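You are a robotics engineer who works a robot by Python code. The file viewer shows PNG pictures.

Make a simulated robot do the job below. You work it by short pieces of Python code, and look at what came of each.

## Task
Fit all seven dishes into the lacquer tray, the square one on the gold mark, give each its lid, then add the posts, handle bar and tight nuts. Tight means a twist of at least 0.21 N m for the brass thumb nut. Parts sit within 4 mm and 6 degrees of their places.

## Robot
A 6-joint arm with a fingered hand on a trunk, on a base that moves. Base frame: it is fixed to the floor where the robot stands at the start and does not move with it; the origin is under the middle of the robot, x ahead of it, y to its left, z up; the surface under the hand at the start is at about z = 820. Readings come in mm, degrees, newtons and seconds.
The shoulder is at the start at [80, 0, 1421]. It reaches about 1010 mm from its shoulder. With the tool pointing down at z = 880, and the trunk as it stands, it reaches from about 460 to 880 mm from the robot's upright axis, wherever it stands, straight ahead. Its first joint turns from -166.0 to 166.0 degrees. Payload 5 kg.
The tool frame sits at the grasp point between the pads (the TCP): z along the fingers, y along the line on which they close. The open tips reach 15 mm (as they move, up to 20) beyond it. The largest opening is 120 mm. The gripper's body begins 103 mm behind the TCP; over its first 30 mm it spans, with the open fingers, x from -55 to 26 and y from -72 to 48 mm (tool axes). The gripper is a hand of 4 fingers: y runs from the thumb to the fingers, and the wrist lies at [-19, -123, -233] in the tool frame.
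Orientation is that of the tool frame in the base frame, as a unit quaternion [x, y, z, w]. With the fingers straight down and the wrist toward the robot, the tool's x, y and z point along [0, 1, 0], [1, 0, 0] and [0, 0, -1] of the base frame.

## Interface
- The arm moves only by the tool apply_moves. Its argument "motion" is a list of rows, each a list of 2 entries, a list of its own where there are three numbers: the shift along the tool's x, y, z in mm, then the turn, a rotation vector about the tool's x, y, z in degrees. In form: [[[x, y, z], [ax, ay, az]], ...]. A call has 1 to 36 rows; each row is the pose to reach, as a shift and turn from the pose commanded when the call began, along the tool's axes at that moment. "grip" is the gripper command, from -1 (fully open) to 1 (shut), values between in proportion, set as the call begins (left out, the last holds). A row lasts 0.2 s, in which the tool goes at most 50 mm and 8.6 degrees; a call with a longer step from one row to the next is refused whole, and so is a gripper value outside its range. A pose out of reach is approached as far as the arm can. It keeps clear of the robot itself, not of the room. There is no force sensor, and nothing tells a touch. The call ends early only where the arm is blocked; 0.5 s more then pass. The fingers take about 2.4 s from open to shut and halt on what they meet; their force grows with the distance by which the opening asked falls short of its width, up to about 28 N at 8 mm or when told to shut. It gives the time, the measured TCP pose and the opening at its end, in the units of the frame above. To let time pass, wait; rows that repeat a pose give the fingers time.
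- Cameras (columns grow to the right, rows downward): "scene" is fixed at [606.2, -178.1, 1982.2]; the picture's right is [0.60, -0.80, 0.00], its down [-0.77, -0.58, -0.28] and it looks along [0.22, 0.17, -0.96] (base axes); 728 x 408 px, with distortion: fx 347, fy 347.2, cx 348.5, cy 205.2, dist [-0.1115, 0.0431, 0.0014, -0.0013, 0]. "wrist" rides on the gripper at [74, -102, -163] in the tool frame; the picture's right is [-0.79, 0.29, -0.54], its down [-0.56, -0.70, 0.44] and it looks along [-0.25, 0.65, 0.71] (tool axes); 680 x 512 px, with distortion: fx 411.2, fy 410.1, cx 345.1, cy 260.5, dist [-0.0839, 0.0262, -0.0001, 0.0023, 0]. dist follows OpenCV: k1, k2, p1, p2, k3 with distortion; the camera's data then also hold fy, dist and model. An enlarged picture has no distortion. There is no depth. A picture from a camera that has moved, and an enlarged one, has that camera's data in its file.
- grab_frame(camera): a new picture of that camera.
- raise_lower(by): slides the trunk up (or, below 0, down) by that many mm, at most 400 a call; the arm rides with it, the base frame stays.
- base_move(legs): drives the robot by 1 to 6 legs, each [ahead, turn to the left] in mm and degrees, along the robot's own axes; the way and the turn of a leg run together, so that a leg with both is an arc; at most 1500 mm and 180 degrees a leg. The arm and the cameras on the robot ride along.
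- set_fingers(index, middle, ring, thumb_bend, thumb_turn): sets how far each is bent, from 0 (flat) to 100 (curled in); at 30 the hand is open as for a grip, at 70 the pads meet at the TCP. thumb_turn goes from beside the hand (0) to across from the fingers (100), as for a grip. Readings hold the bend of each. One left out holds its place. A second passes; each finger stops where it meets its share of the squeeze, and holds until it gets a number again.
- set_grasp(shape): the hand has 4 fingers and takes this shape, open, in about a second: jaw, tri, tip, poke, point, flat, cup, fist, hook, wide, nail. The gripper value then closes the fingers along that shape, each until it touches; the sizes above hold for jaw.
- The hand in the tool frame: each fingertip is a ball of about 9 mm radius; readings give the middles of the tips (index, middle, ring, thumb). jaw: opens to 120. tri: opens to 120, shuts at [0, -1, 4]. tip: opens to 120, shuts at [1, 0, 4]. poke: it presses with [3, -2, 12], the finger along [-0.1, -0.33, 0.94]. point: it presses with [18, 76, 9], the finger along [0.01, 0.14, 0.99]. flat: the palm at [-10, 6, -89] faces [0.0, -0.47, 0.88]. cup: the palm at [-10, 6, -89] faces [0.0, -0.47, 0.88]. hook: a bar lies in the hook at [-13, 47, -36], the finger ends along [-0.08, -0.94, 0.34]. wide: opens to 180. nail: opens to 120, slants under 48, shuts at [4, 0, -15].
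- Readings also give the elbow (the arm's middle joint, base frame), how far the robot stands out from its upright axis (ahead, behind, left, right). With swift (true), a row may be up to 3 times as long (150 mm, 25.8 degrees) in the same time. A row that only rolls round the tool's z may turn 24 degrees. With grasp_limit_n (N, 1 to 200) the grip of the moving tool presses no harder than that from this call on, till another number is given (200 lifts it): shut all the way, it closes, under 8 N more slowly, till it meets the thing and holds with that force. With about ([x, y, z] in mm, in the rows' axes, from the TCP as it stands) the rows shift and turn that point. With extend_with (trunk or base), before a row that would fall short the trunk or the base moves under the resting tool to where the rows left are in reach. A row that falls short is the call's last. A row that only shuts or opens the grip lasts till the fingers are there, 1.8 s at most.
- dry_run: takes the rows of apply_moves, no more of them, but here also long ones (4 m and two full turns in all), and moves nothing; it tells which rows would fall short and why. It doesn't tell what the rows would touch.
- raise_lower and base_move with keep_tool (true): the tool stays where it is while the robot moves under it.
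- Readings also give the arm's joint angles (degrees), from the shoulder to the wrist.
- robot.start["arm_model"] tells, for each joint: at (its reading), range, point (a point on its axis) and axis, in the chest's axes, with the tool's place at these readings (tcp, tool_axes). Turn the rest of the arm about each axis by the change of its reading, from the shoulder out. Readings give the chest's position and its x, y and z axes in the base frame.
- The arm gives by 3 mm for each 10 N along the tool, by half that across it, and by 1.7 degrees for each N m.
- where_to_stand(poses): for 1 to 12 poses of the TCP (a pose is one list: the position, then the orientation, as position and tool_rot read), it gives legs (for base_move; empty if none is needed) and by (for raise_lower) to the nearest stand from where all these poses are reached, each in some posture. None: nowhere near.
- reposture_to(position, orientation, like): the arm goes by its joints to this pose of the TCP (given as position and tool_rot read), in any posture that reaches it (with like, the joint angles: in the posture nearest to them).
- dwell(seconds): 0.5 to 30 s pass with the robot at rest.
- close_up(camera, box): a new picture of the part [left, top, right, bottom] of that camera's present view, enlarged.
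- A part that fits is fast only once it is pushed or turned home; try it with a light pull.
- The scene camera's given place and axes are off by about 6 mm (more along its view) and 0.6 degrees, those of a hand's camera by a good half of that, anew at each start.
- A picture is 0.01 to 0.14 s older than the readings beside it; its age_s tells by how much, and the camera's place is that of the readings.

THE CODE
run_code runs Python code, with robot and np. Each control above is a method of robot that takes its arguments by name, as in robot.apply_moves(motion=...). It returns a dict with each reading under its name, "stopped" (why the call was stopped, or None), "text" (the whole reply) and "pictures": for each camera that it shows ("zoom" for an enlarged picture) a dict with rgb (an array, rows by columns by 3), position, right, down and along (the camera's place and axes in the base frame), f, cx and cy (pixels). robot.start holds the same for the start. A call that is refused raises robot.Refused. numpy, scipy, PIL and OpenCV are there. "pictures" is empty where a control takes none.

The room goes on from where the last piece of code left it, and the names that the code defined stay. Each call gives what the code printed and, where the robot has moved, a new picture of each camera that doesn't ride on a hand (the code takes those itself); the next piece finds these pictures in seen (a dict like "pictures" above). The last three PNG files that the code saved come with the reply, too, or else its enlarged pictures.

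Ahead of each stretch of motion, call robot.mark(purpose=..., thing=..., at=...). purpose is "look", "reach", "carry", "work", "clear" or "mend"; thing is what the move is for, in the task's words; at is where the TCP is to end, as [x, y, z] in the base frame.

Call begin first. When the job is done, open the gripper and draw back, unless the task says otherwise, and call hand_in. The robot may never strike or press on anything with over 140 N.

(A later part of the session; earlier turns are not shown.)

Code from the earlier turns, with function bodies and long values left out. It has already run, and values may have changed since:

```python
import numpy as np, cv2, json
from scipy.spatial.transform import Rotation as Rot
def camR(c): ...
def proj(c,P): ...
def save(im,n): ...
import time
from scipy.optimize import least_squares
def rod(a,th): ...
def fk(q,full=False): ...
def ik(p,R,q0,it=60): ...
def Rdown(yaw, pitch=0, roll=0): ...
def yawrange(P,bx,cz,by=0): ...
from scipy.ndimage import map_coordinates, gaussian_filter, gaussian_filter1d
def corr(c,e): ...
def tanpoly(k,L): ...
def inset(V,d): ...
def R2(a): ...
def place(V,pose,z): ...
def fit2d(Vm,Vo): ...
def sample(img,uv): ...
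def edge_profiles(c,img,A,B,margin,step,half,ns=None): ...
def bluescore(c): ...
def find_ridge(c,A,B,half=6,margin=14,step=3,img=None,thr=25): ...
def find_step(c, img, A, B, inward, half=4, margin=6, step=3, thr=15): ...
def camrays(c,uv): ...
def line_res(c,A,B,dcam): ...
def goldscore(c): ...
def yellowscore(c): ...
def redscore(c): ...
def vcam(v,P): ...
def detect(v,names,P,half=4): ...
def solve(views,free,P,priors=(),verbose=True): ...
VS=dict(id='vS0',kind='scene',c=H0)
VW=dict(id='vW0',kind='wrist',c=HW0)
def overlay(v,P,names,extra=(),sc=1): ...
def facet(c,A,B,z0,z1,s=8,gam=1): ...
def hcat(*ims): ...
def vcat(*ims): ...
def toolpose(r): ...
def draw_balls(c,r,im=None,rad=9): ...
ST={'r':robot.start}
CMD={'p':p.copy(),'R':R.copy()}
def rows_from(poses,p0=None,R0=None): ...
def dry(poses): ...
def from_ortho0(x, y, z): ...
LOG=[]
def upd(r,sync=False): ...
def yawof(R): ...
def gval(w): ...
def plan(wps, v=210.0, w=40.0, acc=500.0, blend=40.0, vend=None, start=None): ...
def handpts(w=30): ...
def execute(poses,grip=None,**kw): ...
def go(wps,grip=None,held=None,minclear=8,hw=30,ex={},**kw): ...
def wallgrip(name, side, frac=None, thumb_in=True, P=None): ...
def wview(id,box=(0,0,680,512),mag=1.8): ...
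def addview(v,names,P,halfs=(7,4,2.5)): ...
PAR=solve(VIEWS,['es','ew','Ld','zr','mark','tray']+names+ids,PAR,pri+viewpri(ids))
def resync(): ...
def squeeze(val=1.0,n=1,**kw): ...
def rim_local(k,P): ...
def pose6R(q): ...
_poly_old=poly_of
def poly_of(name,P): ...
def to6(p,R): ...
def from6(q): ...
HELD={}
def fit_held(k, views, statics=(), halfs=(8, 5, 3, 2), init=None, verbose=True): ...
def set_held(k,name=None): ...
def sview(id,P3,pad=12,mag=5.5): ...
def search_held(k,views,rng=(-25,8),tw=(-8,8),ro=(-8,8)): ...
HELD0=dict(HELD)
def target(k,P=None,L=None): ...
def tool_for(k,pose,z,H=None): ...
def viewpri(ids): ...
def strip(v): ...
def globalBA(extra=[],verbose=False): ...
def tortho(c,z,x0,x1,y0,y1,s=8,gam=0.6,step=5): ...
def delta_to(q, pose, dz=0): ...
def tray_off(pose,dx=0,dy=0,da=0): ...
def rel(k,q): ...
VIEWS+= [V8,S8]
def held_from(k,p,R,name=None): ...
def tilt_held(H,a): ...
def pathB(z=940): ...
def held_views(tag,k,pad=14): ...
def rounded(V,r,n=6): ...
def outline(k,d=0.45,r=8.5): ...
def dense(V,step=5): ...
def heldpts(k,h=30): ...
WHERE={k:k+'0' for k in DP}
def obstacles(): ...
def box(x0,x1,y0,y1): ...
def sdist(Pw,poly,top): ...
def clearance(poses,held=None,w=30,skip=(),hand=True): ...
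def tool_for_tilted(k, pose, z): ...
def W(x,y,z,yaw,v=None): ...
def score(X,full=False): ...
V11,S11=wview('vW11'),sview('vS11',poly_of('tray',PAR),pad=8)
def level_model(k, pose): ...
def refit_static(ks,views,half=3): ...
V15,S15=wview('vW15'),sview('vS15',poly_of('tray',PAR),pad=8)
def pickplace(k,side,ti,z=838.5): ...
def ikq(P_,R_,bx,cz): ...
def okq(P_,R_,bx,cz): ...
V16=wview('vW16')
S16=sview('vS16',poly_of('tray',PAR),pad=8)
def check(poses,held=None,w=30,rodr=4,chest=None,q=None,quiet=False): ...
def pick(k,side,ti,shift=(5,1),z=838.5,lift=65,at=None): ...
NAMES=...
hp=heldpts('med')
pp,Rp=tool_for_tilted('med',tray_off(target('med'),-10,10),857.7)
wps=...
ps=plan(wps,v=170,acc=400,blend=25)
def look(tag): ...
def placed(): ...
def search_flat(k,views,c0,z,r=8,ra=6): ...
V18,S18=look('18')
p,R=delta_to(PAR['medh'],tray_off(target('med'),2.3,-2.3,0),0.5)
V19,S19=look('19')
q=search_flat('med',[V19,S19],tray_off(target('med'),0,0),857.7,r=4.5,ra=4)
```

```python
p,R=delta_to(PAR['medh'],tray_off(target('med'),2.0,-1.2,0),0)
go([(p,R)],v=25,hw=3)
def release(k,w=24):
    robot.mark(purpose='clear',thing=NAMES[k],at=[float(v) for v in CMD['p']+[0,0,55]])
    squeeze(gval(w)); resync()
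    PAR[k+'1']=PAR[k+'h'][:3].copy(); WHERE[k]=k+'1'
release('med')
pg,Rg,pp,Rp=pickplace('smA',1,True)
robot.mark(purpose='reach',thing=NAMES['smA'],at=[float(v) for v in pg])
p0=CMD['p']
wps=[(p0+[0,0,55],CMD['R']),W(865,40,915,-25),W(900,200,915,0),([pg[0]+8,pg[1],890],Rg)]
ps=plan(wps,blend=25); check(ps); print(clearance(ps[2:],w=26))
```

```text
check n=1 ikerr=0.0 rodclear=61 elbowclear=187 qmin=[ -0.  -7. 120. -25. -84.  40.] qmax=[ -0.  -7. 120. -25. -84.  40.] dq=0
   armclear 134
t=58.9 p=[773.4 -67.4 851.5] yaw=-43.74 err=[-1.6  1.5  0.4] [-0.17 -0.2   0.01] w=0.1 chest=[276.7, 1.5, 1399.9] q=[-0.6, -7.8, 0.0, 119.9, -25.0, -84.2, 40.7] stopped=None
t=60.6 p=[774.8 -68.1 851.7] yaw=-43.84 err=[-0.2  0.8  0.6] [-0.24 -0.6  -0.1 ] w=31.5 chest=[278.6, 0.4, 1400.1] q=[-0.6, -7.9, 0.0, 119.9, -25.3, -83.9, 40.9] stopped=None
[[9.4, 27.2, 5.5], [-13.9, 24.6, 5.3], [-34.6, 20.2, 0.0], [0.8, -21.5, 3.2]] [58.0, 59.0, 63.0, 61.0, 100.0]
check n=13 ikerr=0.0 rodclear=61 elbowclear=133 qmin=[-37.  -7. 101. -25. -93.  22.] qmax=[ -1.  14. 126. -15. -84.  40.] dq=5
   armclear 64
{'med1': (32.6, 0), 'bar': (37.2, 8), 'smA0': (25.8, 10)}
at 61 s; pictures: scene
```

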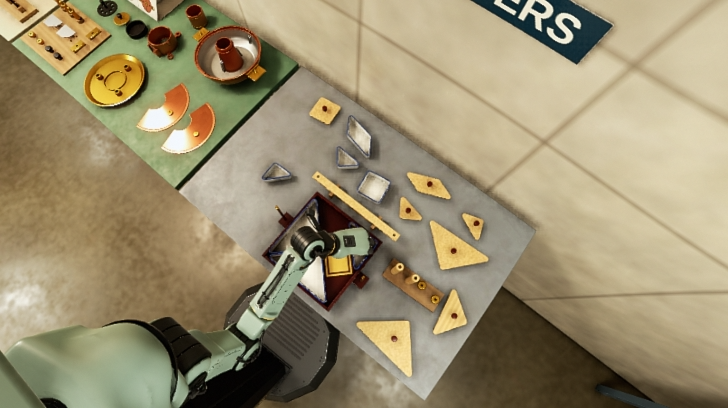

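```python
go(wps,blend=25,grip=gval(26))
S20=sview('vS20',poly_of('tray',PAR),pad=6); refit_static(['bigA','bigB','med'],[S20],half=1.2)
V20=wview('vW20'); addview(V20,['smA0','smB0','par0','sq0'],PAR,halfs=(4,2.5))
_squeeze=squeeze
def pick(k,side,ti,shift=(5,1),z=838.5,lift=65,frac=None):
    g,yw=wallgrip(k+'0',side,frac,thumb_in=ti); Rg=Rdown(yw); pg=np.r_[g,z]+Rg@np.array([shift[0],shift[1],0])
    WHERE[k]=None
    resync(); go([(np.r_[pg[:2],z+25],Rg),(pg,Rg)],v=110,blend=10)
    squeeze(n=4); set_held(k); HELD0[k]=HELD[k]
    robot.mark(purpose='carry',thing=NAMES[k],at=[float(v) for v in tool_for(k,target(k),857.7)[0]])
    go([(CMD['p']+[0,0,lift],CMD['R'])],v=100,hw=3); print(ST['r']['fingertips'])
pick('smA',1,True,shift=(3,1))
V21,S21=held_views('21','smA')
q=search_held('smA',[V21,S21],rng=(-14,10),tw=(-6,12),ro=(-8,8))
fit_held('smA',[V21,S21],['smB0','par0','sq0'],init=q); print(poly_of('smAh',PAR).round(1))
print(Rot.from_matrix(HELD['smA'][1]@HELD0['smA'][1].T).as_rotvec(degrees=True))
save(overlay(V21,PAR,['smAh']),'a.png'); save(overlay(S21,PAR,['smAh']),'b.png')
```

```text
check n=13 ikerr=0.0 rodclear=61 elbowclear=133 qmin=[-37.  -7. 101. -25. -93.  22.] qmax=[ -1.  14. 126. -15. -84.  40.] dq=5
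   armclear 64
t=63.9 p=[847.6 293.6 885. ] yaw=0.32 err=[-1.3 -1.2 -5. ] [-0.    0.32  0.05] w=24.2 chest=[278.4, -0.4, 1399.3] q=[-36.6, 13.5, 0.0, 101.1, -20.6, -84.0, 32.8] stopped=None
bigA [-1.67  0.79 -0.12] [75, 50, 50]
bigB [-1.57  1.4  -0.01] [50, 50, 75]
med [ 0.43 -1.45 -0.05] [32, 32, 49]
vW20 [-1.48 -1.75 -0.93 -0.05  0.01 -0.19] [('smA0', 0, 30), ('smA0', 1, 6), ('smA0', 2, 20)]
check n=3 ikerr=0.0 rodclear=76 elbowclear=138 qmin=[-38.  12.  96. -22. -82.  34.] qmax=[-37.  13. 100. -21. -77.  36.] dq=3
   armclear 54
t=65.0 p=[843.2 299.7 842.3] yaw=0.32 err=[1.3 1.9 3.8] [0.16 0.49 0.05] w=24.2 chest=[278.3, -0.4, 1399.3] q=[-37.4, 11.8, 0.0, 96.0, -21.3, -77.9, 35.9] stopped=None
t=66.7 p=[843.2 299.7 842.1] yaw=0.32 err=[1.3 1.9 3.6] [0.08 0.41 0.05] w=0.0 chest=[278.3, -0.4, 1399.3] q=[-37.4, 11.8, 0.0, 96.0, -21.4, -77.8, 36.0] stopped=None
[[10.4, 8.7, 4.8], [-14.4, 7.1, 4.9], [-35.8, 4.0, -0.6], [3.2, -7.9, 2.3]] [70.0, 71.0, 71.0, 71.0, 100.0]
check n=4 ikerr=0.0 rodclear=84 elbowclear=138 qmin=[-38.  12.  97. -22. -87.  33.] qmax=[-38.  14. 103. -21. -79.  36.] dq=3
   armclear 60
t=67.9 p=[844.  299.4 909. ] yaw=0.32 err=[2.1 1.6 5.5] [0.49 0.16 0.05] w=0.0 chest=[278.3, -0.4, 1399.3] q=[-37.3, 14.3, 0.0, 103.7, -20.8, -87.1, 32.3] stopped=None
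[[6.7, 8.9, 5.0], [-12.6, 5.9, 2.5], [-34.9, 2.4, -0.7], [0.1, -9.3, 3.2]]
search (np.float32(43.633503), np.float64(10.0), np.float64(-2.0), np.float64(10.0))
smAh [ 8.1532e+02  2.9816e+02 -5.3580e+01  9.1099e+02 -3.5500e+00 -6.9000e-01] +- [0.4  0.73 0.33 1.85 2.56 2.79]
vW21 [-0.18  0.4  -0.28  0.04  0.01 -0.01] +- [0.72 0.65 0.7  0.12 0.13 0.13]
vW21 smAh0:-0.01/31 smAh2:0.00/20
vS21 smAh0:0.01/28 smAh1:0.01/11
[[763.8 334.8 908.1]
 [835.2 238.2 915. ]
 [847.9 322.2 909.9]]
[-0.74766538 -3.85298007  8.87031423]
at 68 s; pictures: scene, a.png, b.png
```

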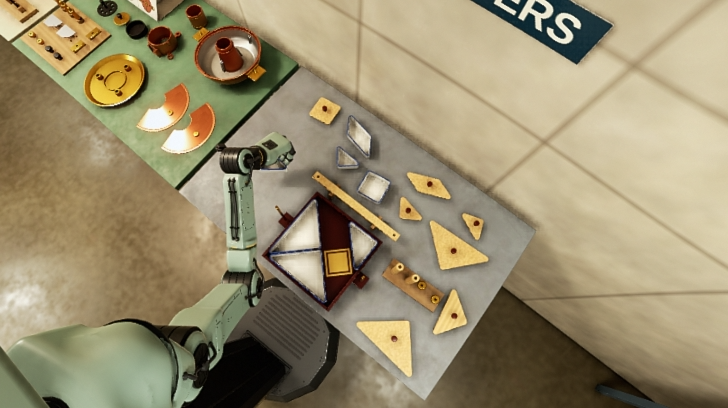

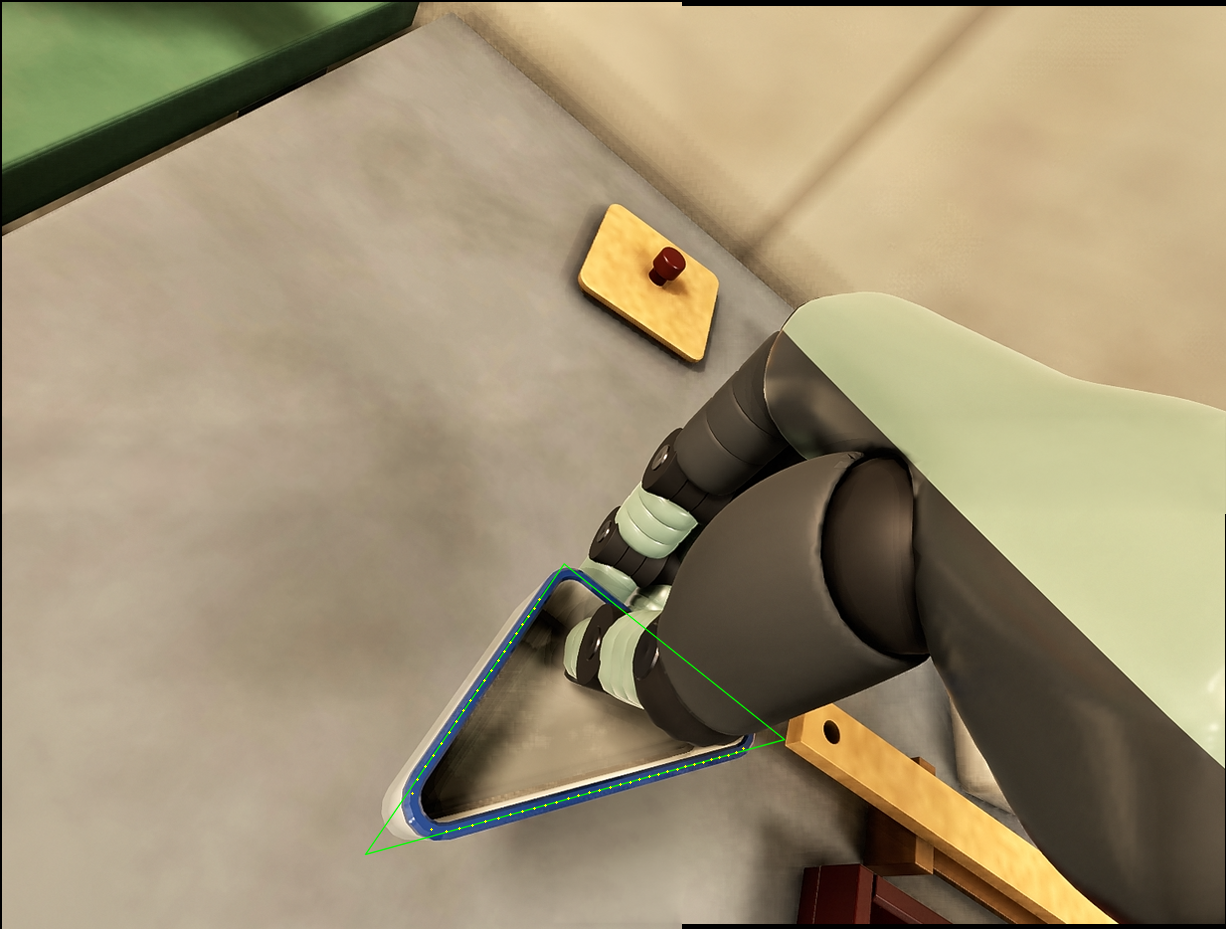

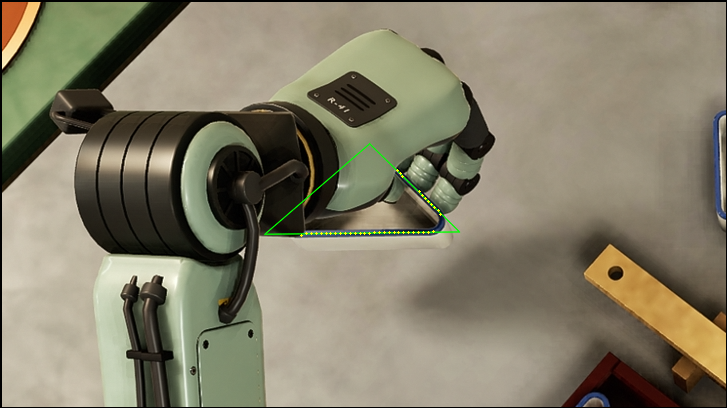

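```python
hp=heldpts('smA')
pp,Rp=tool_for_tilted('smA',tray_off(target('smA'),11,5),857.7); print(pp,yawof(Rp))
wps=[W(880,200,910,12),W(800,10,910,35),([pp[0]+5,pp[1]+6,905],Rp),([pp[0],pp[1],pp[2]+38-3],Rp,90)]
ps=plan(wps,v=190,acc=400,blend=25); em,cl,qs=check(ps,hp,w=3); print(clearance(ps,hp,w=3))
check([(pp,Rp),tool_for_tilted('smA',target('smA'),857.7)],hp,w=3,q=qs[-1]); print(clearance([(pp,Rp)],hp,w=3))
```

```text
[659.5663259  -78.51681374 855.46581336] 52.34076085640194
check n=15 ikerr=0.0 rodclear=40 elbowclear=132 qmin=[ -36.   -7.  104.  -20. -114.  -71.] qmax=[ 38.  14. 127.  41. -83.  30.] dq=9
   armclear 67
{'bar': (26.3, 4), 'wall': (13.2, 14), 'bigB1': (20.0, 5), 'med1': (17.9, 14), 'bigA1': (9.3, 14), 'floor': (32.4, 14)}
check n=2 ikerr=0.0 rodclear=24 elbowclear=188 qmin=[  38.   -9.  122.   39. -109.  -77.] qmax=[  40.   -9.  122.   40. -108.  -76.] dq=2
   armclear 88
{'wall': (5.7, 0), 'floor': (-2.6, 0), 'bigA1': (6.0, 0), 'med1': (16.2, 0)}
at 68 s; pictures: none, as the robot has not moved
```

```python
wps=[W(880,200,908,12),W(800,10,905,35),([pp[0]+5,pp[1]+6,899],Rp),([pp[0],pp[1],890],Rp,90)]
go(wps,held=hp,hw=3,v=190,acc=400,blend=25)
def measure(k,tag,flat=None,rng=(-4,4),tw=(-6,6),ro=(-4,4)):
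    V,S=look(tag)
    q=search_held(k,[V,S],rng=rng,tw=tw,ro=ro) if flat is None else search_flat(k,[V,S],flat,857.7,r=4.5,ra=5)
    fit_held(k,[V,S],['tray','mark']+placed(),init=q,halfs=(3,2,1.5)); print('REL',rel(k,PAR[k+'h']),'z',poly_of(k+'h',PAR)[:,2].round(1))
    print(clearance([toolpose(ST['r'])],heldpts(k),w=3),ST['r']['fingertips'])
    save(overlay(V,PAR,[k+'h']),'a.png'); save(tortho(vcam(S,PAR),858,-150,150,-150,150,s=3,step=20),'b.png')
    return V,S
V22,S22=measure('smA','22')
```

```text
check n=15 ikerr=0.0 rodclear=40 elbowclear=132 qmin=[ -36.   -7.  104.  -20. -113.  -71.] qmax=[ 38.  14. 127.  41. -83.  30.] dq=9
   armclear 67
t=71.4 p=[660.7 -77.4 891.5] yaw=52.19 err=[1.1 1.1 1.5] [ 0.44  0.21 -0.15] w=0.0 chest=[278.3, -0.7, 1399.3] q=[37.7, -6.7, 0.0, 125.9, 41.1, -113.2, -71.1] stopped=None
search (np.float32(39.400997), np.float64(4.0), np.float64(-4.0), np.float64(-1.0))
smAh [ 6.4290e+02 -1.0045e+02  4.9000e-01  8.9980e+02 -1.6000e+00 -8.6800e+00] +- [0.6  0.21 0.43 3.83 5.61 5.57]
vW22 [-0.96  1.28 -0.85 -0.16 -0.2  -0.12] +- [0.24 0.39 0.19 0.06 0.05 0.06]
vW22 smAh0:-0.03/28 smAh2:0.00/20 tray0:-0.14/7 tray1:0.89/53 tray3:0.16/40 bigA10:-0.48/57 bigA11:-0.11/50 bigA12:0.15/45 bigB10:-0.07/46 bigB11:-0.23/50 bigB12:-0.17/74 med10:0.10/31
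vS22 smAh2:0.02/12
REL [10.58  6.61  2.05] z [891.3 909.4 898.6]
{'wall': (16.7, 0), 'floor': (35.8, 0), 'bigA1': (12.4, 0), 'med1': (24.2, 0)} [[8.5, 8.7, 5.4], [-12.9, 6.5, 3.9], [-34.5, 4.5, -0.3], [1.3, -8.9, 3.3]]
at 71 s; pictures: scene, a.png, b.png
```

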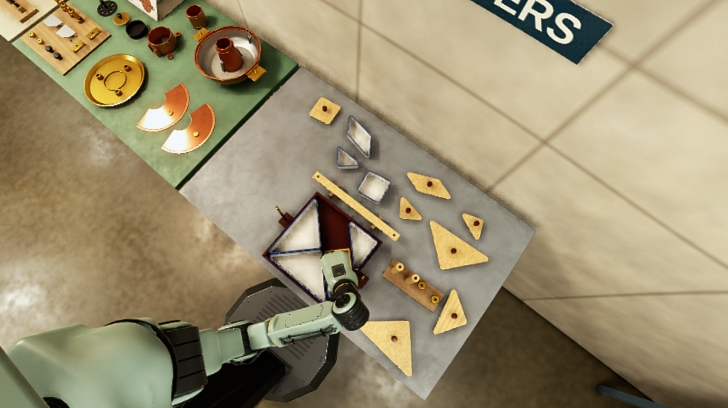

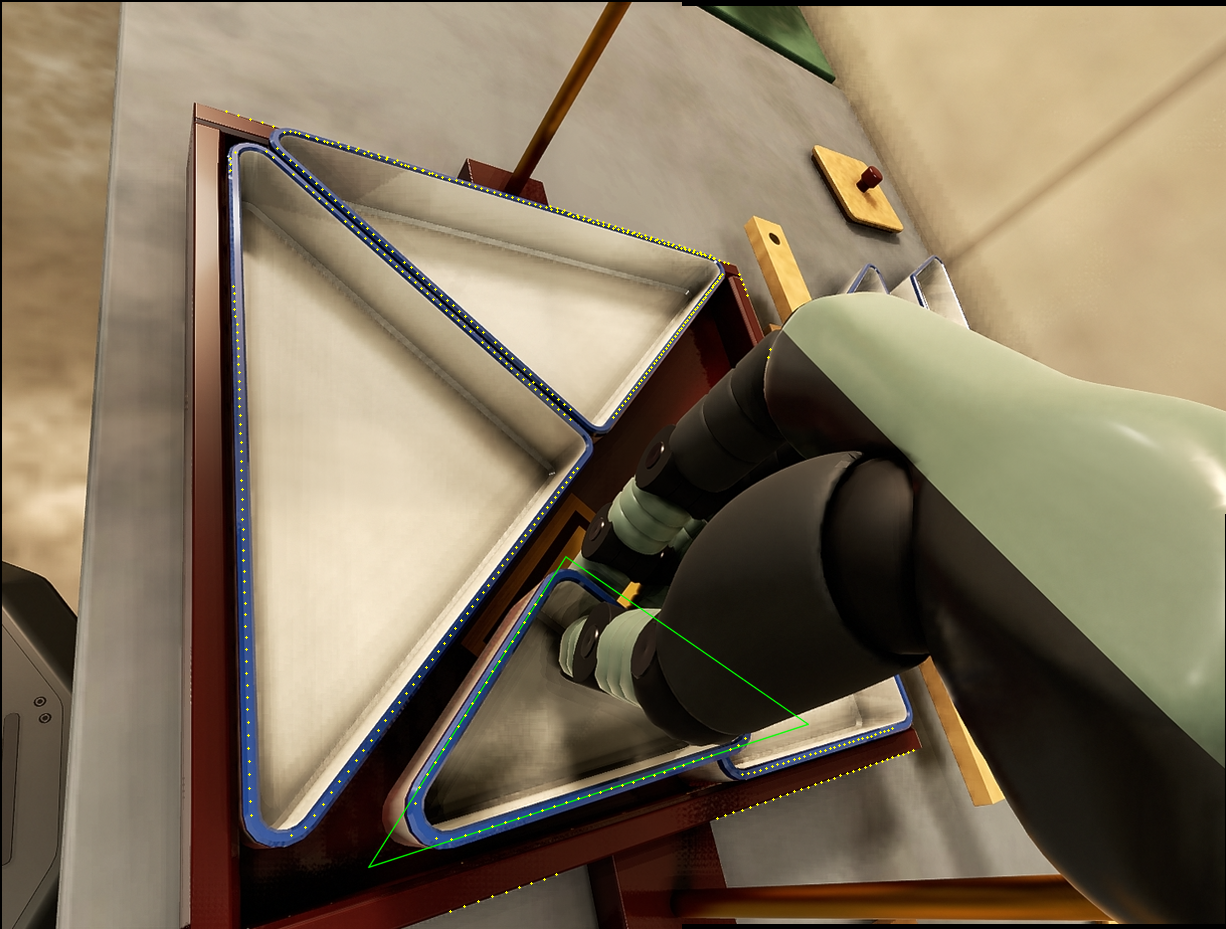

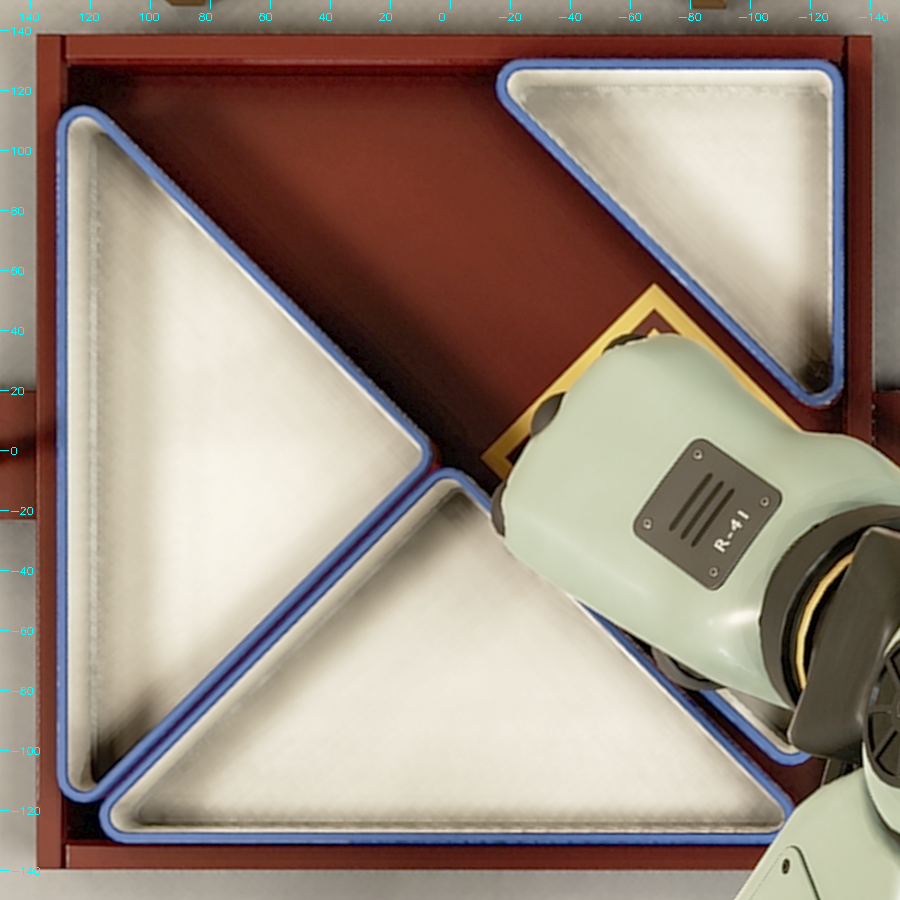

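```python
PAR['rc']=np.array([7.0])
NS=7
_rl={}
def rim_local(k,P):
    key=(k,float(P['Ld'][0]),float(P['Ld'][1]),float(P['rc'][0]))
    if key not in _rl:
        if len(_rl)>300: _rl.clear()
        V=rounded(inset(tanpoly(k,P['Ld'][0])[0],P['Ld'][1]),P['rc'][0],NS); _rl[key]=np.c_[V,np.zeros(len(V))]
    return _rl[key]
def sharp_of(name,P): return _poly_old(name,P)
def poly_of(name,P):
    if name in('mark','tray'): return _poly_old(name,P)
    k=name[:-1]; q=P[name]
    if name[-1]=='h': return rim_local(k,P)@pose6R(q).T+np.array([q[0],q[1],q[3]])
    return place(rim_local(k,P)[:,:2],q,P['zr'][0]+(P['zfl'][0] if name[-1]!='0' else 0))
def wallgrip(name,side,frac=None,thumb_in=True,P=None):
    V=sharp_of(name,P or PAR)[:,:2]; A,B=V[side],V[(side+1)%len(V)]; t=(B-A)/np.linalg.norm(B-A); out=np.array([t[1],-t[0]])
    g=A+t*((V.mean(0)-A)@t) if frac is None else A+(B-A)*frac
    y=out if thumb_in else -out
    return g,np.degrees(np.arctan2(y[1],y[0]))
def detect(v,names,P,half=4):
    c=vcam(v,P); obs=[]; bluescore(v['c']); c['_blue']=v['c']['_blue']
    for n in names:
        V=poly_of(n,P)
        for i in range(len(V)):
            A,B=V[i],V[(i+1)%len(V)]; l=np.linalg.norm(B-A); t=(B-A)/l; inw=np.array([-t[1],t[0],0])
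            if n=='mark': uv=find_step(c,goldscore(v['c']),A,B,inw,half=min(half,2.5),thr=60); mn=4
            elif n=='tray':
                if (np.asarray(c['position'])-A)@inw<15: continue
                uv=find_step(c,redscore(v['c']),A,B,inw,half=half,thr=35,step=4); mn=4
            elif l>15: uv=find_ridge(c,A,B,half=half,margin=1); mn=2
            else: uv=find_ridge(c,A,B,half=half,margin=l/2,step=5); mn=1
            if len(uv)>=mn: obs.append((n,i,camrays(c,uv),uv))
    v['obs']=obs; return obs
def solve(views,free,P,priors=(),verbose=True):
    keys=list(free); sz=[len(P[k]) for k in keys]
    pre=[]
    for v in views:
        for n in sorted(set(o[0] for o in v['obs'])):
            os_=[o for o in v['obs'] if o[0]==n]
            pre.append((v,n,np.concatenate([np.full(len(o[2]),o[1]) for o in os_]),np.concatenate([o[2] for o in os_]),np.concatenate([np.full(len(o[2]),min(0.55,(6/len(o[2]))**.5)) for o in os_])))
    def unpack(x):
        Q=dict(P); o=0
        for k,s in zip(keys,sz): Q[k]=x[o:o+s]; o+=s
        return Q
    def res(x,split=False):
        Q=unpack(x); out=[]; polys={}; cams={}; lab=[]
        for v,n,idx,d,w in pre:
            if id(v) not in cams: c=vcam(v,Q); cams[id(v)]=(np.asarray(c['position']),camR(c))
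            if n not in polys: polys[n]=poly_of(n,Q)
            o,Rc=cams[id(v)]; V=polys[n]-o; A=V[idx]; B=V[(idx+1)%len(V)]
            nn=np.cross(A,B); nn/=np.linalg.norm(nn,axis=1,keepdims=True)
            r=((d@Rc)*nn).sum(1)*np.linalg.norm((A+B)/2,axis=1)
            if split: lab.append((v['id'],n,r))
            r=r/0.25; out.append(np.sign(r)*np.sqrt(2*np.log1p(r*r/2))*w)
        if split: return lab
        for f in priors: out.append(np.atleast_1d(f(Q)))
        return np.concatenate(out)
    x0=np.concatenate([P[k] for k in keys])
    s=least_squares(res,x0,x_scale='jac',max_nfev=60)
    Q=unpack(s.x); sd=np.sqrt(np.diag(np.linalg.pinv(s.jac.T@s.jac))); SD=unpack(sd)
    if verbose:
        for k in keys: print(k,np.round(Q[k],2).tolist(),'+-',np.round(SD[k],2).tolist())
        print(' '.join(f"{vid}/{n}:{np.median(abs(r)):.2f}/{len(r)}" for vid,n,r in res(s.x,True)))
    return Q
def rimpts(k,n=70):
    return np.c_[dense(rim_local(k,PAR)[:,:2],4),np.zeros(len(dense(rim_local(k,PAR)[:,:2],4)))]
def search_held(k,views,rng=(-25,8),tw=(-8,8),ro=(-8,8)):
    tp,tR=toolpose(ST['r']); best=(-1e9,)
    Pt=rimpts(k)@HELD[k][1].T+HELD[k][0]; piv=np.array([0,0,4.])
    ims=[(vcam(v,PAR),gaussian_filter((bluescore(v['c'])>20).astype(np.float32),4)) for v in views]
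    for a in np.arange(rng[0],rng[1]+.1,1.):
        for b in np.arange(ro[0],ro[1]+.1,2.):
            for cz in np.arange(tw[0],tw[1]+.1,1.):
                D=Rot.from_euler('xyz',[a,b,cz],degrees=True).as_matrix(); Wp=tp+((Pt-piv)@D.T+piv)@tR.T
                sc=sum(np.nansum(sample(im,proj(c,Wp))) for c,im in ims)
                if sc>best[0]: best=(sc,a,b,cz,D)
    D=best[4]
    return to6(tp+tR@(D@(HELD[k][0]-piv)+piv),tR@D@HELD[k][1])
def search_flat(k,views,c0,z,r=8,ra=6):
    ims=[(vcam(v,PAR),gaussian_filter((bluescore(v['c'])>20).astype(np.float32),2.5)) for v in views]
    Pp=rimpts(k)[:,:2]; best=(-1,)
    for a in np.arange(-ra,ra+.1,1):
        for dx in np.arange(-r,r+.1,1.5):
            for dy in np.arange(-r,r+.1,1.5):
                q=np.array(c0)+[dx,dy,a]; Wp=place(Pp,q,z); sc=sum(np.nansum(sample(im,proj(c,Wp))) for c,im in ims)
                if sc>best[0]: best=(sc,q)
    return np.r_[best[1],z,0,0]
for v in VIEWS:
    nm=sorted(set(o[0] for o in v['obs'])); detect(v,nm,PAR,half=2)
PAR.update(solve([VS,VW],['rc'],PAR))
for v in VIEWS:
    nm=sorted(set(o[0] for o in v['obs'])); detect(v,nm,PAR,half=2)
# add views with other hand yaws, with frozen copies of the placed dishes
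PAR['bigB2']=PAR['bigB1'].copy(); PAR['med2']=PAR['med1'].copy(); PAR['bigA3']=PAR['bigA1'].copy()
for v,nm in ((V15,['bigA3','bigB2','mark']),(S16,['bigA3','bigB2','mark','tray']),(V16,['med0','smA0']),(S20,['bigA3','bigB2','med2','mark','tray']),(V22,['bigA3','bigB2','med2']),(V11,['bigA2','mark']),(V18,['bigB2','mark','sq0'])):
    v2=dict(v); detect(v2,nm,PAR,half=2); VIEWS.append(v2)
t=time.time(); globalBA(['zfl','rc']); print(time.time()-t)
for k,n in (('bigA','bigA3'),('bigB','bigB2'),('med','med2')): PAR[k+'1']=PAR[n].copy(); print(k,rel(k,PAR[n]))
fit_held('smA',[V22,S22],placed(),halfs=(4,3,2,1.5)); print(rel('smA',PAR['smAh']))
save(overlay(V22,PAR,['smAh']),'a.png')
```

```text
rc [7.66] +- [0.05]
vS0/bigA0:0.13/149 vS0/bigB0:0.06/192 vS0/mark:0.04/100 vS0/med0:0.06/131 vS0/par0:0.07/138 vS0/smA0:0.19/87 vS0/smB0:0.09/87 vS0/sq0:0.05/120 vS0/tray:0.04/127 vW0/bigA0:0.09/147 vW0/bigB0:0.25/154 vW0/med0:0.09/130 vW0/smA0:0.08/61
es [-2.09  1.45 16.91  0.02 -0.03  0.09]
ew [ 1.35 -1.   -2.39  0.03 -0.2  -0.09]
Ld [259.49   2.03]
zr [846.18]
mark [698.28 -64.61  -1.65  84.22 827.96]
tray [ 7.0021e+02  4.7000e-01 -1.6500e+00  2.8043e+02  8.4958e+02]
zfl [12.34]
rc [7.52]
vW0 [ 0.26  0.24  0.4  -0.08  0.01 -0.  ]
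vW1 [ 0.97  0.67  0.6   0.1  -0.06  0.09]
vW11 [ 0.5   0.1   0.12  0.   -0.1  -0.01]
vW15 [-0.47 -0.57  0.03 -0.01 -0.01  0.02]
vW16 [ 0.03 -0.3   1.04  0.04 -0.04 -0.12]
vW18 [-0.6  -1.61 -0.44  0.07  0.09  0.02]
vW2 [ 0.26  0.59 -0.31 -0.06 -0.   -0.01]
vW22 [-0.23  0.75 -1.09 -0.11 -0.07 -0.1 ]
vW3 [ 0.    0.39  0.16  0.07  0.01 -0.11]
vW4 [-0.96 -0.6  -0.18 -0.06 -0.02 -0.  ]
vW5 [-0.14 -0.73 -0.4  -0.    0.08  0.08]
vW8 [ 0.68  0.77 -0.43  0.01  0.01  0.07]
vW9 [-0.1   0.15  0.33  0.04  0.06  0.06]
45.087055683135986
bigA [-1.67  0.75 -0.06]
bigB [-1.59  1.41  0.05]
med [ 0.65 -1.64  0.09]
smAh [643.41, -100.05, 0.22, 894.51, 1.99, -1.85] +- [0.16, 0.13, 0.18, 0.51, 0.88, 0.73]
vW22 [-0.28, 0.65, -1.07, -0.1, -0.08, -0.1] +- [0.26, 0.28, 0.14, 0.05, 0.05, 0.03]
vW22/bigA1:0.14/169 vW22/bigB1:0.16/187 vW22/med1:0.12/47 vW22/smAh:0.07/65 vS22/smAh:0.10/14
[10.99  6.01  1.87]
at 71 s; pictures: a.png
```

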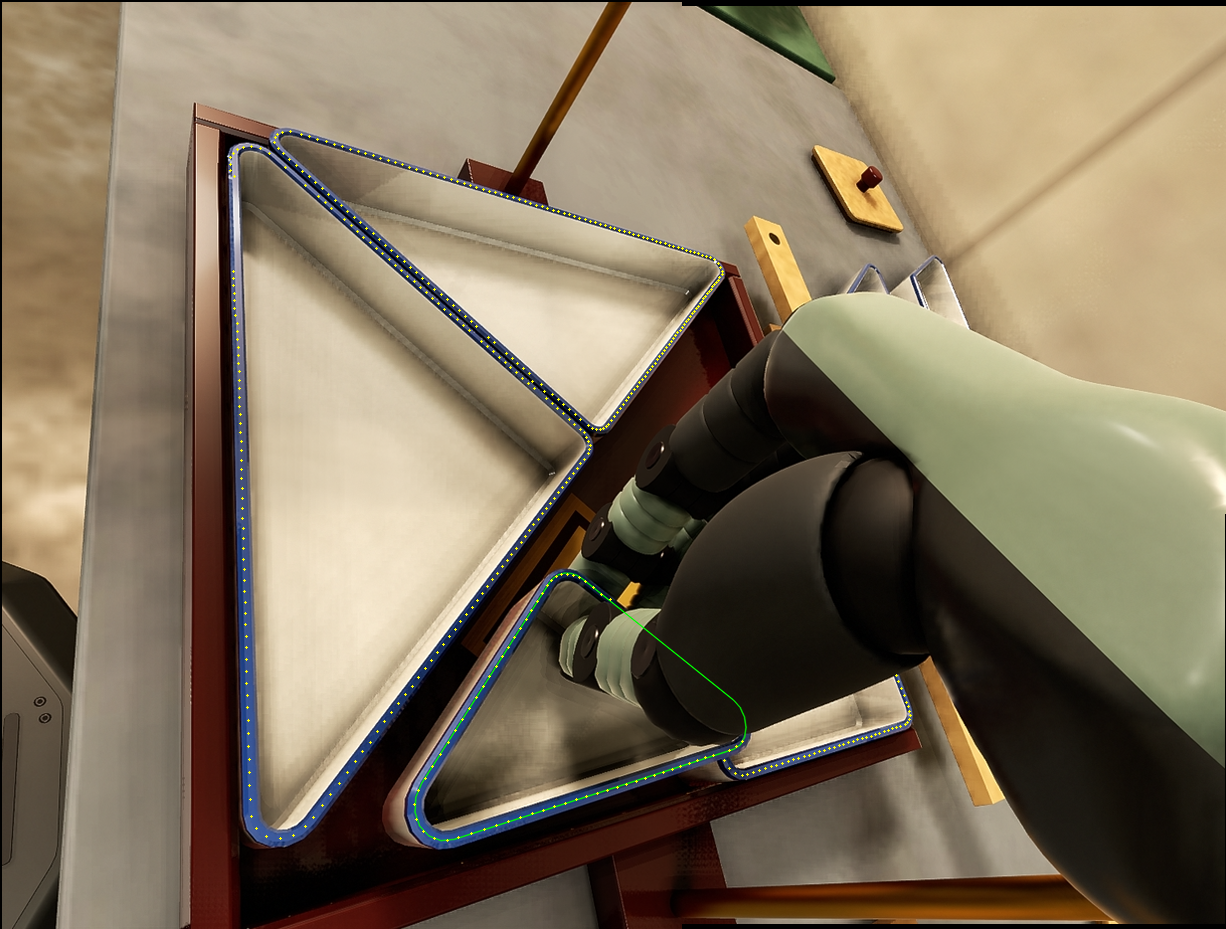

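```python
q=PAR['smAh']; dz=858.5-q[3]
a=delta_to(q,tray_off(target('smA'),7,3),dz+10); b=delta_to(q,tray_off(target('smA'),5,2),dz); c_=delta_to(q,tray_off(target('smA'),-1.8,-1.8),dz-0.3)
go([a+(60,),b+(40,),c_+(25,)],blend=3,hw=3)
def measure(k,tag,flat=None,rng=(-4,4),tw=(-6,6),ro=(-4,4),extra=[]):
    V,S=look(tag)
    q=search_held(k,[V,S],rng=rng,tw=tw,ro=ro) if flat is None else search_flat(k,[V,S],flat,858.3,r=4.5,ra=5)
    fit_held(k,[V,S],placed()+extra,init=q,halfs=(3,2,1.5)); z=poly_of(k+'h',PAR)[:,2]; print('REL',rel(k,PAR[k+'h']),'z',z.min().round(1),z.max().round(1))
    print(clearance([toolpose(ST['r'])],heldpts(k),w=3),ST['r']['fingertips'])
    save(overlay(V,PAR,[k+'h']),'a.png'); save(tortho(vcam(S,PAR),858,-150,150,-150,150,s=3,step=20),'b.png')
    return V,S
V23,S23=measure('smA','23',flat=tray_off(target('smA'),-1,-1))
```

```text
check n=6 ikerr=0.0 rodclear=25 elbowclear=184 qmin=[  38.  -10.  122.   39. -112.  -77.] qmax=[  41.   -8.  125.   40. -108.  -72.] dq=2
   armclear 94
t=73.0 p=[648.6 -86.5 855.7] yaw=50.48 err=[ 1.4 -0.   2. ] [0.48 0.32 0.02] w=0.0 chest=[278.4, -0.3, 1399.3] q=[40.6, -9.5, 0.0, 122.1, 39.7, -108.9, -76.3] stopped=None
smAh [631.07, -107.51, -1.81, 859.61, 0.14, -0.13] +- [0.17, 0.13, 0.18, 0.54, 0.84, 0.7]
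vW23 [-1.33, 0.32, -0.55, -0.02, 0.05, -0.05] +- [0.24, 0.36, 0.21, 0.07, 0.06, 0.06]
vW23/bigA1:0.17/189 vW23/bigB1:0.17/188 vW23/med1:0.14/24 vW23/smAh:0.05/66 vS23/smAh:0.12/14
REL [-1.12 -1.8  -0.16] z 859.5 859.7
{'wall': (-0.1, 0), 'floor': (2.0, 0), 'bigA1': (2.7, 0), 'med1': (21.9, 0)} [[8.5, 8.7, 5.4], [-11.9, 7.2, 4.0], [-34.5, 4.5, -0.3], [1.3, -8.9, 3.3]]
at 73 s; pictures: scene, a.png, b.png
```

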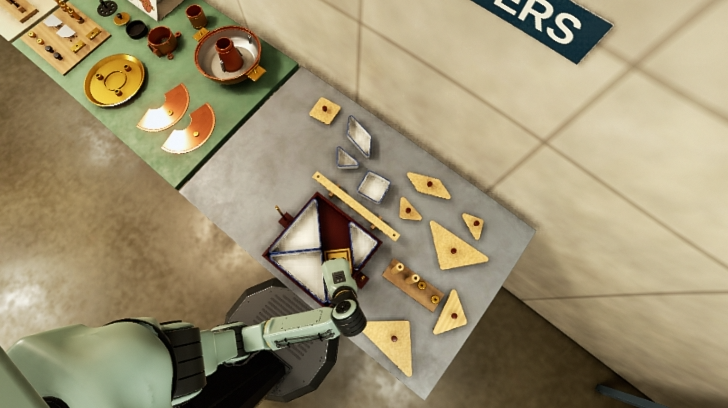

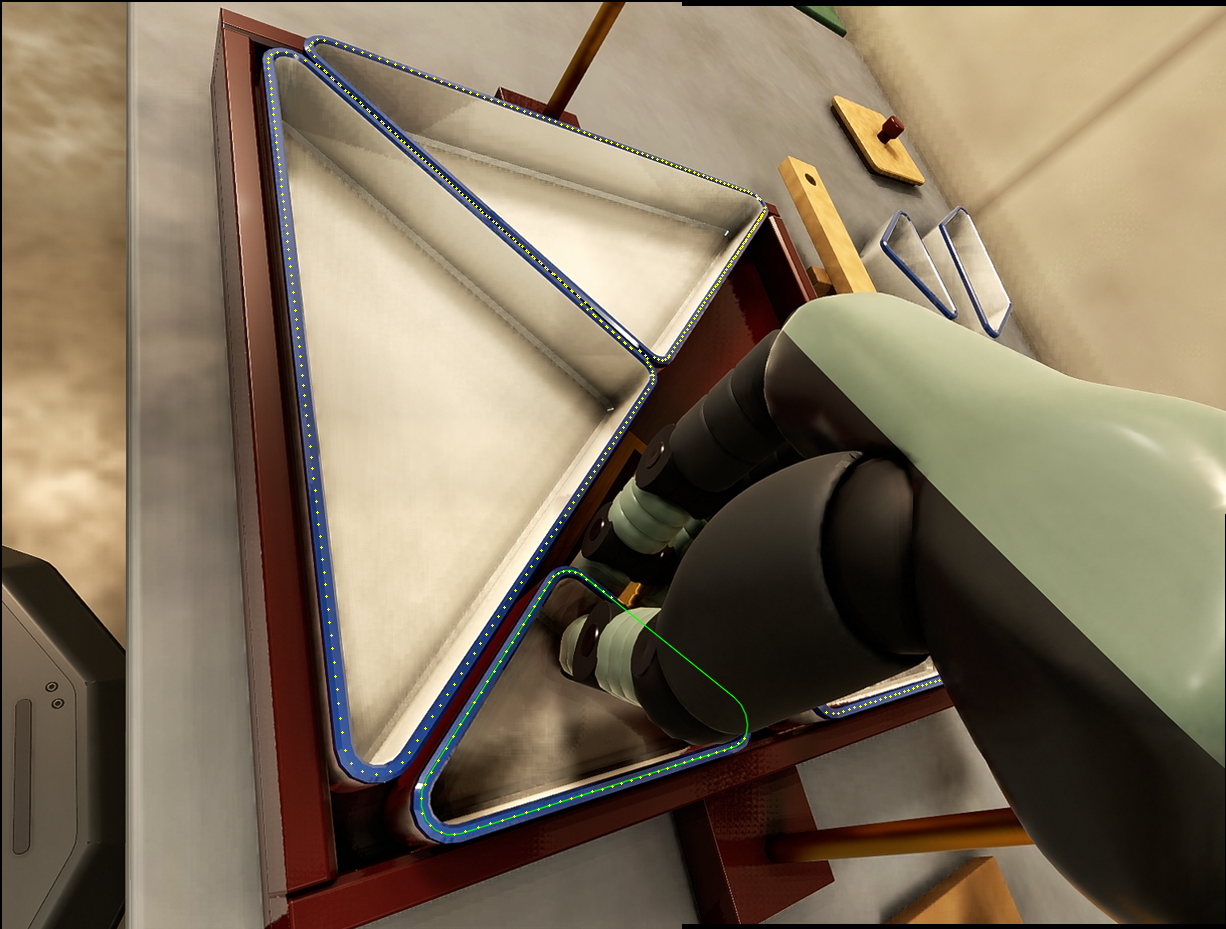

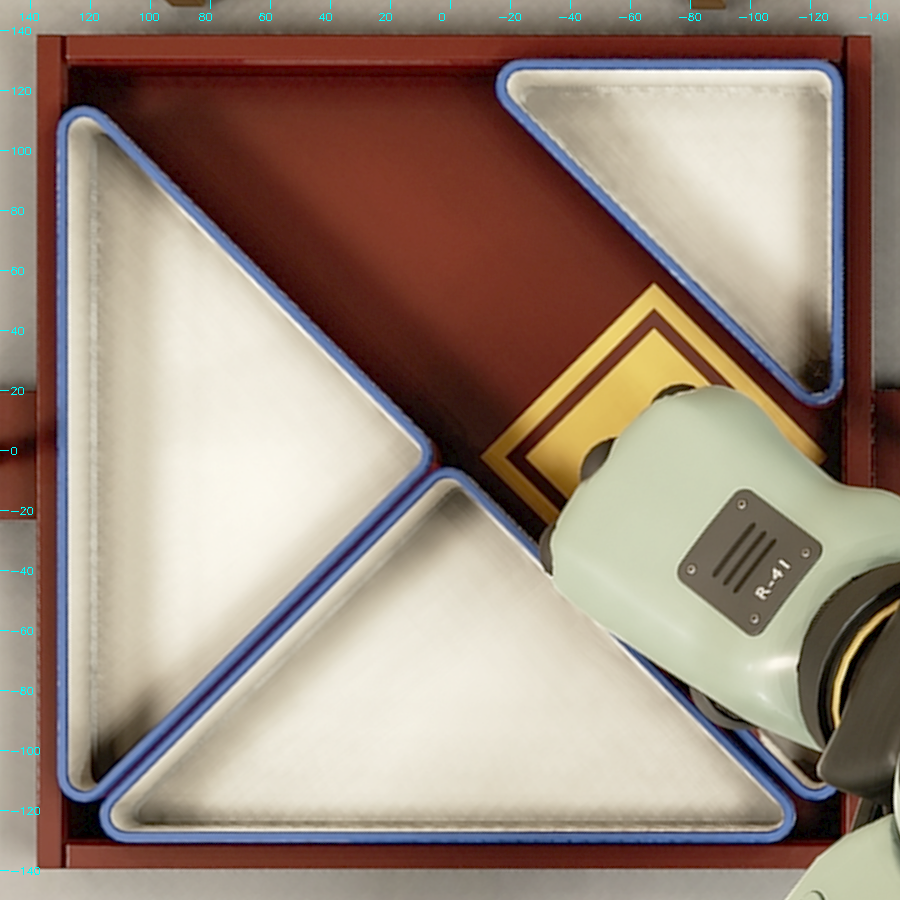

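```python
def release(k,w=22):
    robot.mark(purpose='clear',thing=NAMES[k],at=[float(v) for v in CMD['p']+[0,0,45]])
    squeeze(gval(w))
    PAR[k+'1']=PAR[k+'h'][:3].copy(); WHERE[k]=k+'1'
def bias(n=3):
    return np.mean([l[1]-l[3] for l in LOG[-n:]],0)
def recentre(n=3):
    b=bias(n); CMD['p']=CMD['p']+b
    LOG[:]=[(l[0],l[1],l[2],l[3]+b,l[4],l[5]) for l in LOG]; print('bias',b.round(1))
release('smA',20); recentre()
g,yw=wallgrip('sq0',3); Rg=Rdown(yw); pg=np.r_[g,838.5]+Rg@np.array([9,1,0])
robot.mark(purpose='reach',thing=NAMES['sq'],at=[float(v) for v in pg])
wps=[(CMD['p']+[0,0,36],CMD['R']),W(760,-45,900,33),([pg[0]-15,pg[1],895],Rg),([pg[0],pg[1],880],Rg)]
ps=plan(wps,blend=15); print(clearance(ps[2:],w=24))
go(wps,blend=15,grip=gval(25))
S24=sview('vS24',poly_of('tray',PAR),pad=6); refit_static(['bigA','bigB','med','smA'],[S24],half=1.2)
V24=wview('vW24'); addview(V24,['smB0','par0','sq0'],PAR,halfs=(4,2.5))
save(overlay(V24,PAR,['sq0']),'a.png')
```

```text
t=74.3 p=[648.6 -87.5 855.9] yaw=50.48 err=[ 1.4 -1.   2.2] [0.37 0.35 0.02] w=18.9 chest=[278.2, -0.6, 1399.3] q=[40.8, -9.5, 0.0, 122.2, 39.7, -109.0, -76.5] stopped=None
[[8.6, 19.4, 4.9], [-14.2, 18.9, 4.3], [-35.6, 18.9, 0.1], [0.1, -20.2, 4.0]] [63.0, 64.0, 64.0, 64.0, 100.0]
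bias [1.3 0.  1.9]
{'med1': (19.6, 0), 'smA1': (29.2, 0), 'wall': (31.4, 4), 'bar': (24.5, 6), 'sq0': (15.3, 9)}
check n=12 ikerr=0.0 rodclear=30 elbowclear=131 qmin=[   3.   -9.   83.    7. -111.  -75.] qmax=[ 40.  25. 127.  40. -71. -10.] dq=9
   armclear 92
t=77.2 p=[1020.8    9.   878.3] yaw=7.54 err=[ 1.9  1.4 -1.7] [0.14 0.33 0.03] w=23.1 chest=[278.2, -0.8, 1399.3] q=[3.1, 25.1, 0.0, 82.2, 7.0, -71.3, -10.7] stopped=None
bigA [-1.54  0.93 -0.  ] [1, 1, 1, 1, 1, 1, 24, 1, 1, 1, 1, 1, 1, 39, 25]
bigB [-1.56  1.72  0.02] [1, 1, 1, 1, 1, 1, 27, 31, 1, 1, 1, 1, 1, 1, 71]
med [ 0.61 -1.56 -0.02] [1, 1, 1, 1, 1, 1, 32, 1, 1, 1, 1, 1, 1, 32, 1, 1, 1, 1, 1, 1, 46]
smA [-1.81 -1.46 -0.04] [1, 1, 1, 1, 1, 1, 28, 1, 1, 1, 1, 1, 1, 20, 1, 1, 1, 1, 1, 1, 20]
vW24 [ 0.01 -0.13  0.25 -0.05 -0.01  0.03] [('smB0', 0, 1), ('smB0', 1, 1), ('smB0', 2, 1), ('smB0', 3, 1), ('smB0', 4, 1), ('smB0', 5, 1), ('smB0', 6, 20), ('smB0', 7, 1), ('smB0', 8, 1), ('smB0', 9, 1), ('smB0', 10, 1), ('smB0', 11, 1), ('smB0', 12, 1), ('smB0', 13, 28), ('smB0', 14, 1), ('smB0', 15, 1), ('smB0', 16, 1), ('smB0', 17, 1), ('smB0', 18, 1), ('smB0', 19, 1), ('smB0', 20, 20), ('par0', 0, 1), ('par0', 1, 1), ('par0', 2, 1), ('par0', 3, 1), ('par0', 4, 1), ('par0', 5, 1), ('par0', 6, 34), ('par0', 7, 1), ('par0', 8, 1), ('par0', 9, 1), ('par0', 10, 1), ('par0', 11, 1), ('par0', 12, 1), ('par0', 13, 21), ('par0', 14, 1), ('par0', 15, 1), ('par0', 16, 1), ('par0', 17, 1), ('par0', 18, 1), ('par0', 19, 1), ('par0', 20, 34), ('par0', 21, 1), ('par0', 22, 1), ('par0', 23, 1), ('par0', 24, 1), ('par0', 25, 1), ('par0', 26, 1), ('par0', 27, 21), ('sq0', 0, 1), ('sq0', 1, 1), ('sq0', 2, 1), ('sq0', 3, 1), ('sq0', 4, 1), ('sq0', 5, 1), ('sq0', 6, 24), ('sq0', 7, 1), ('sq0', 8, 1), ('sq0', 9, 1), ('sq0', 10, 1), ('sq0',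 20, 13), ('sq0', 27, 9)]
at 77 s; pictures: scene, a.png
```

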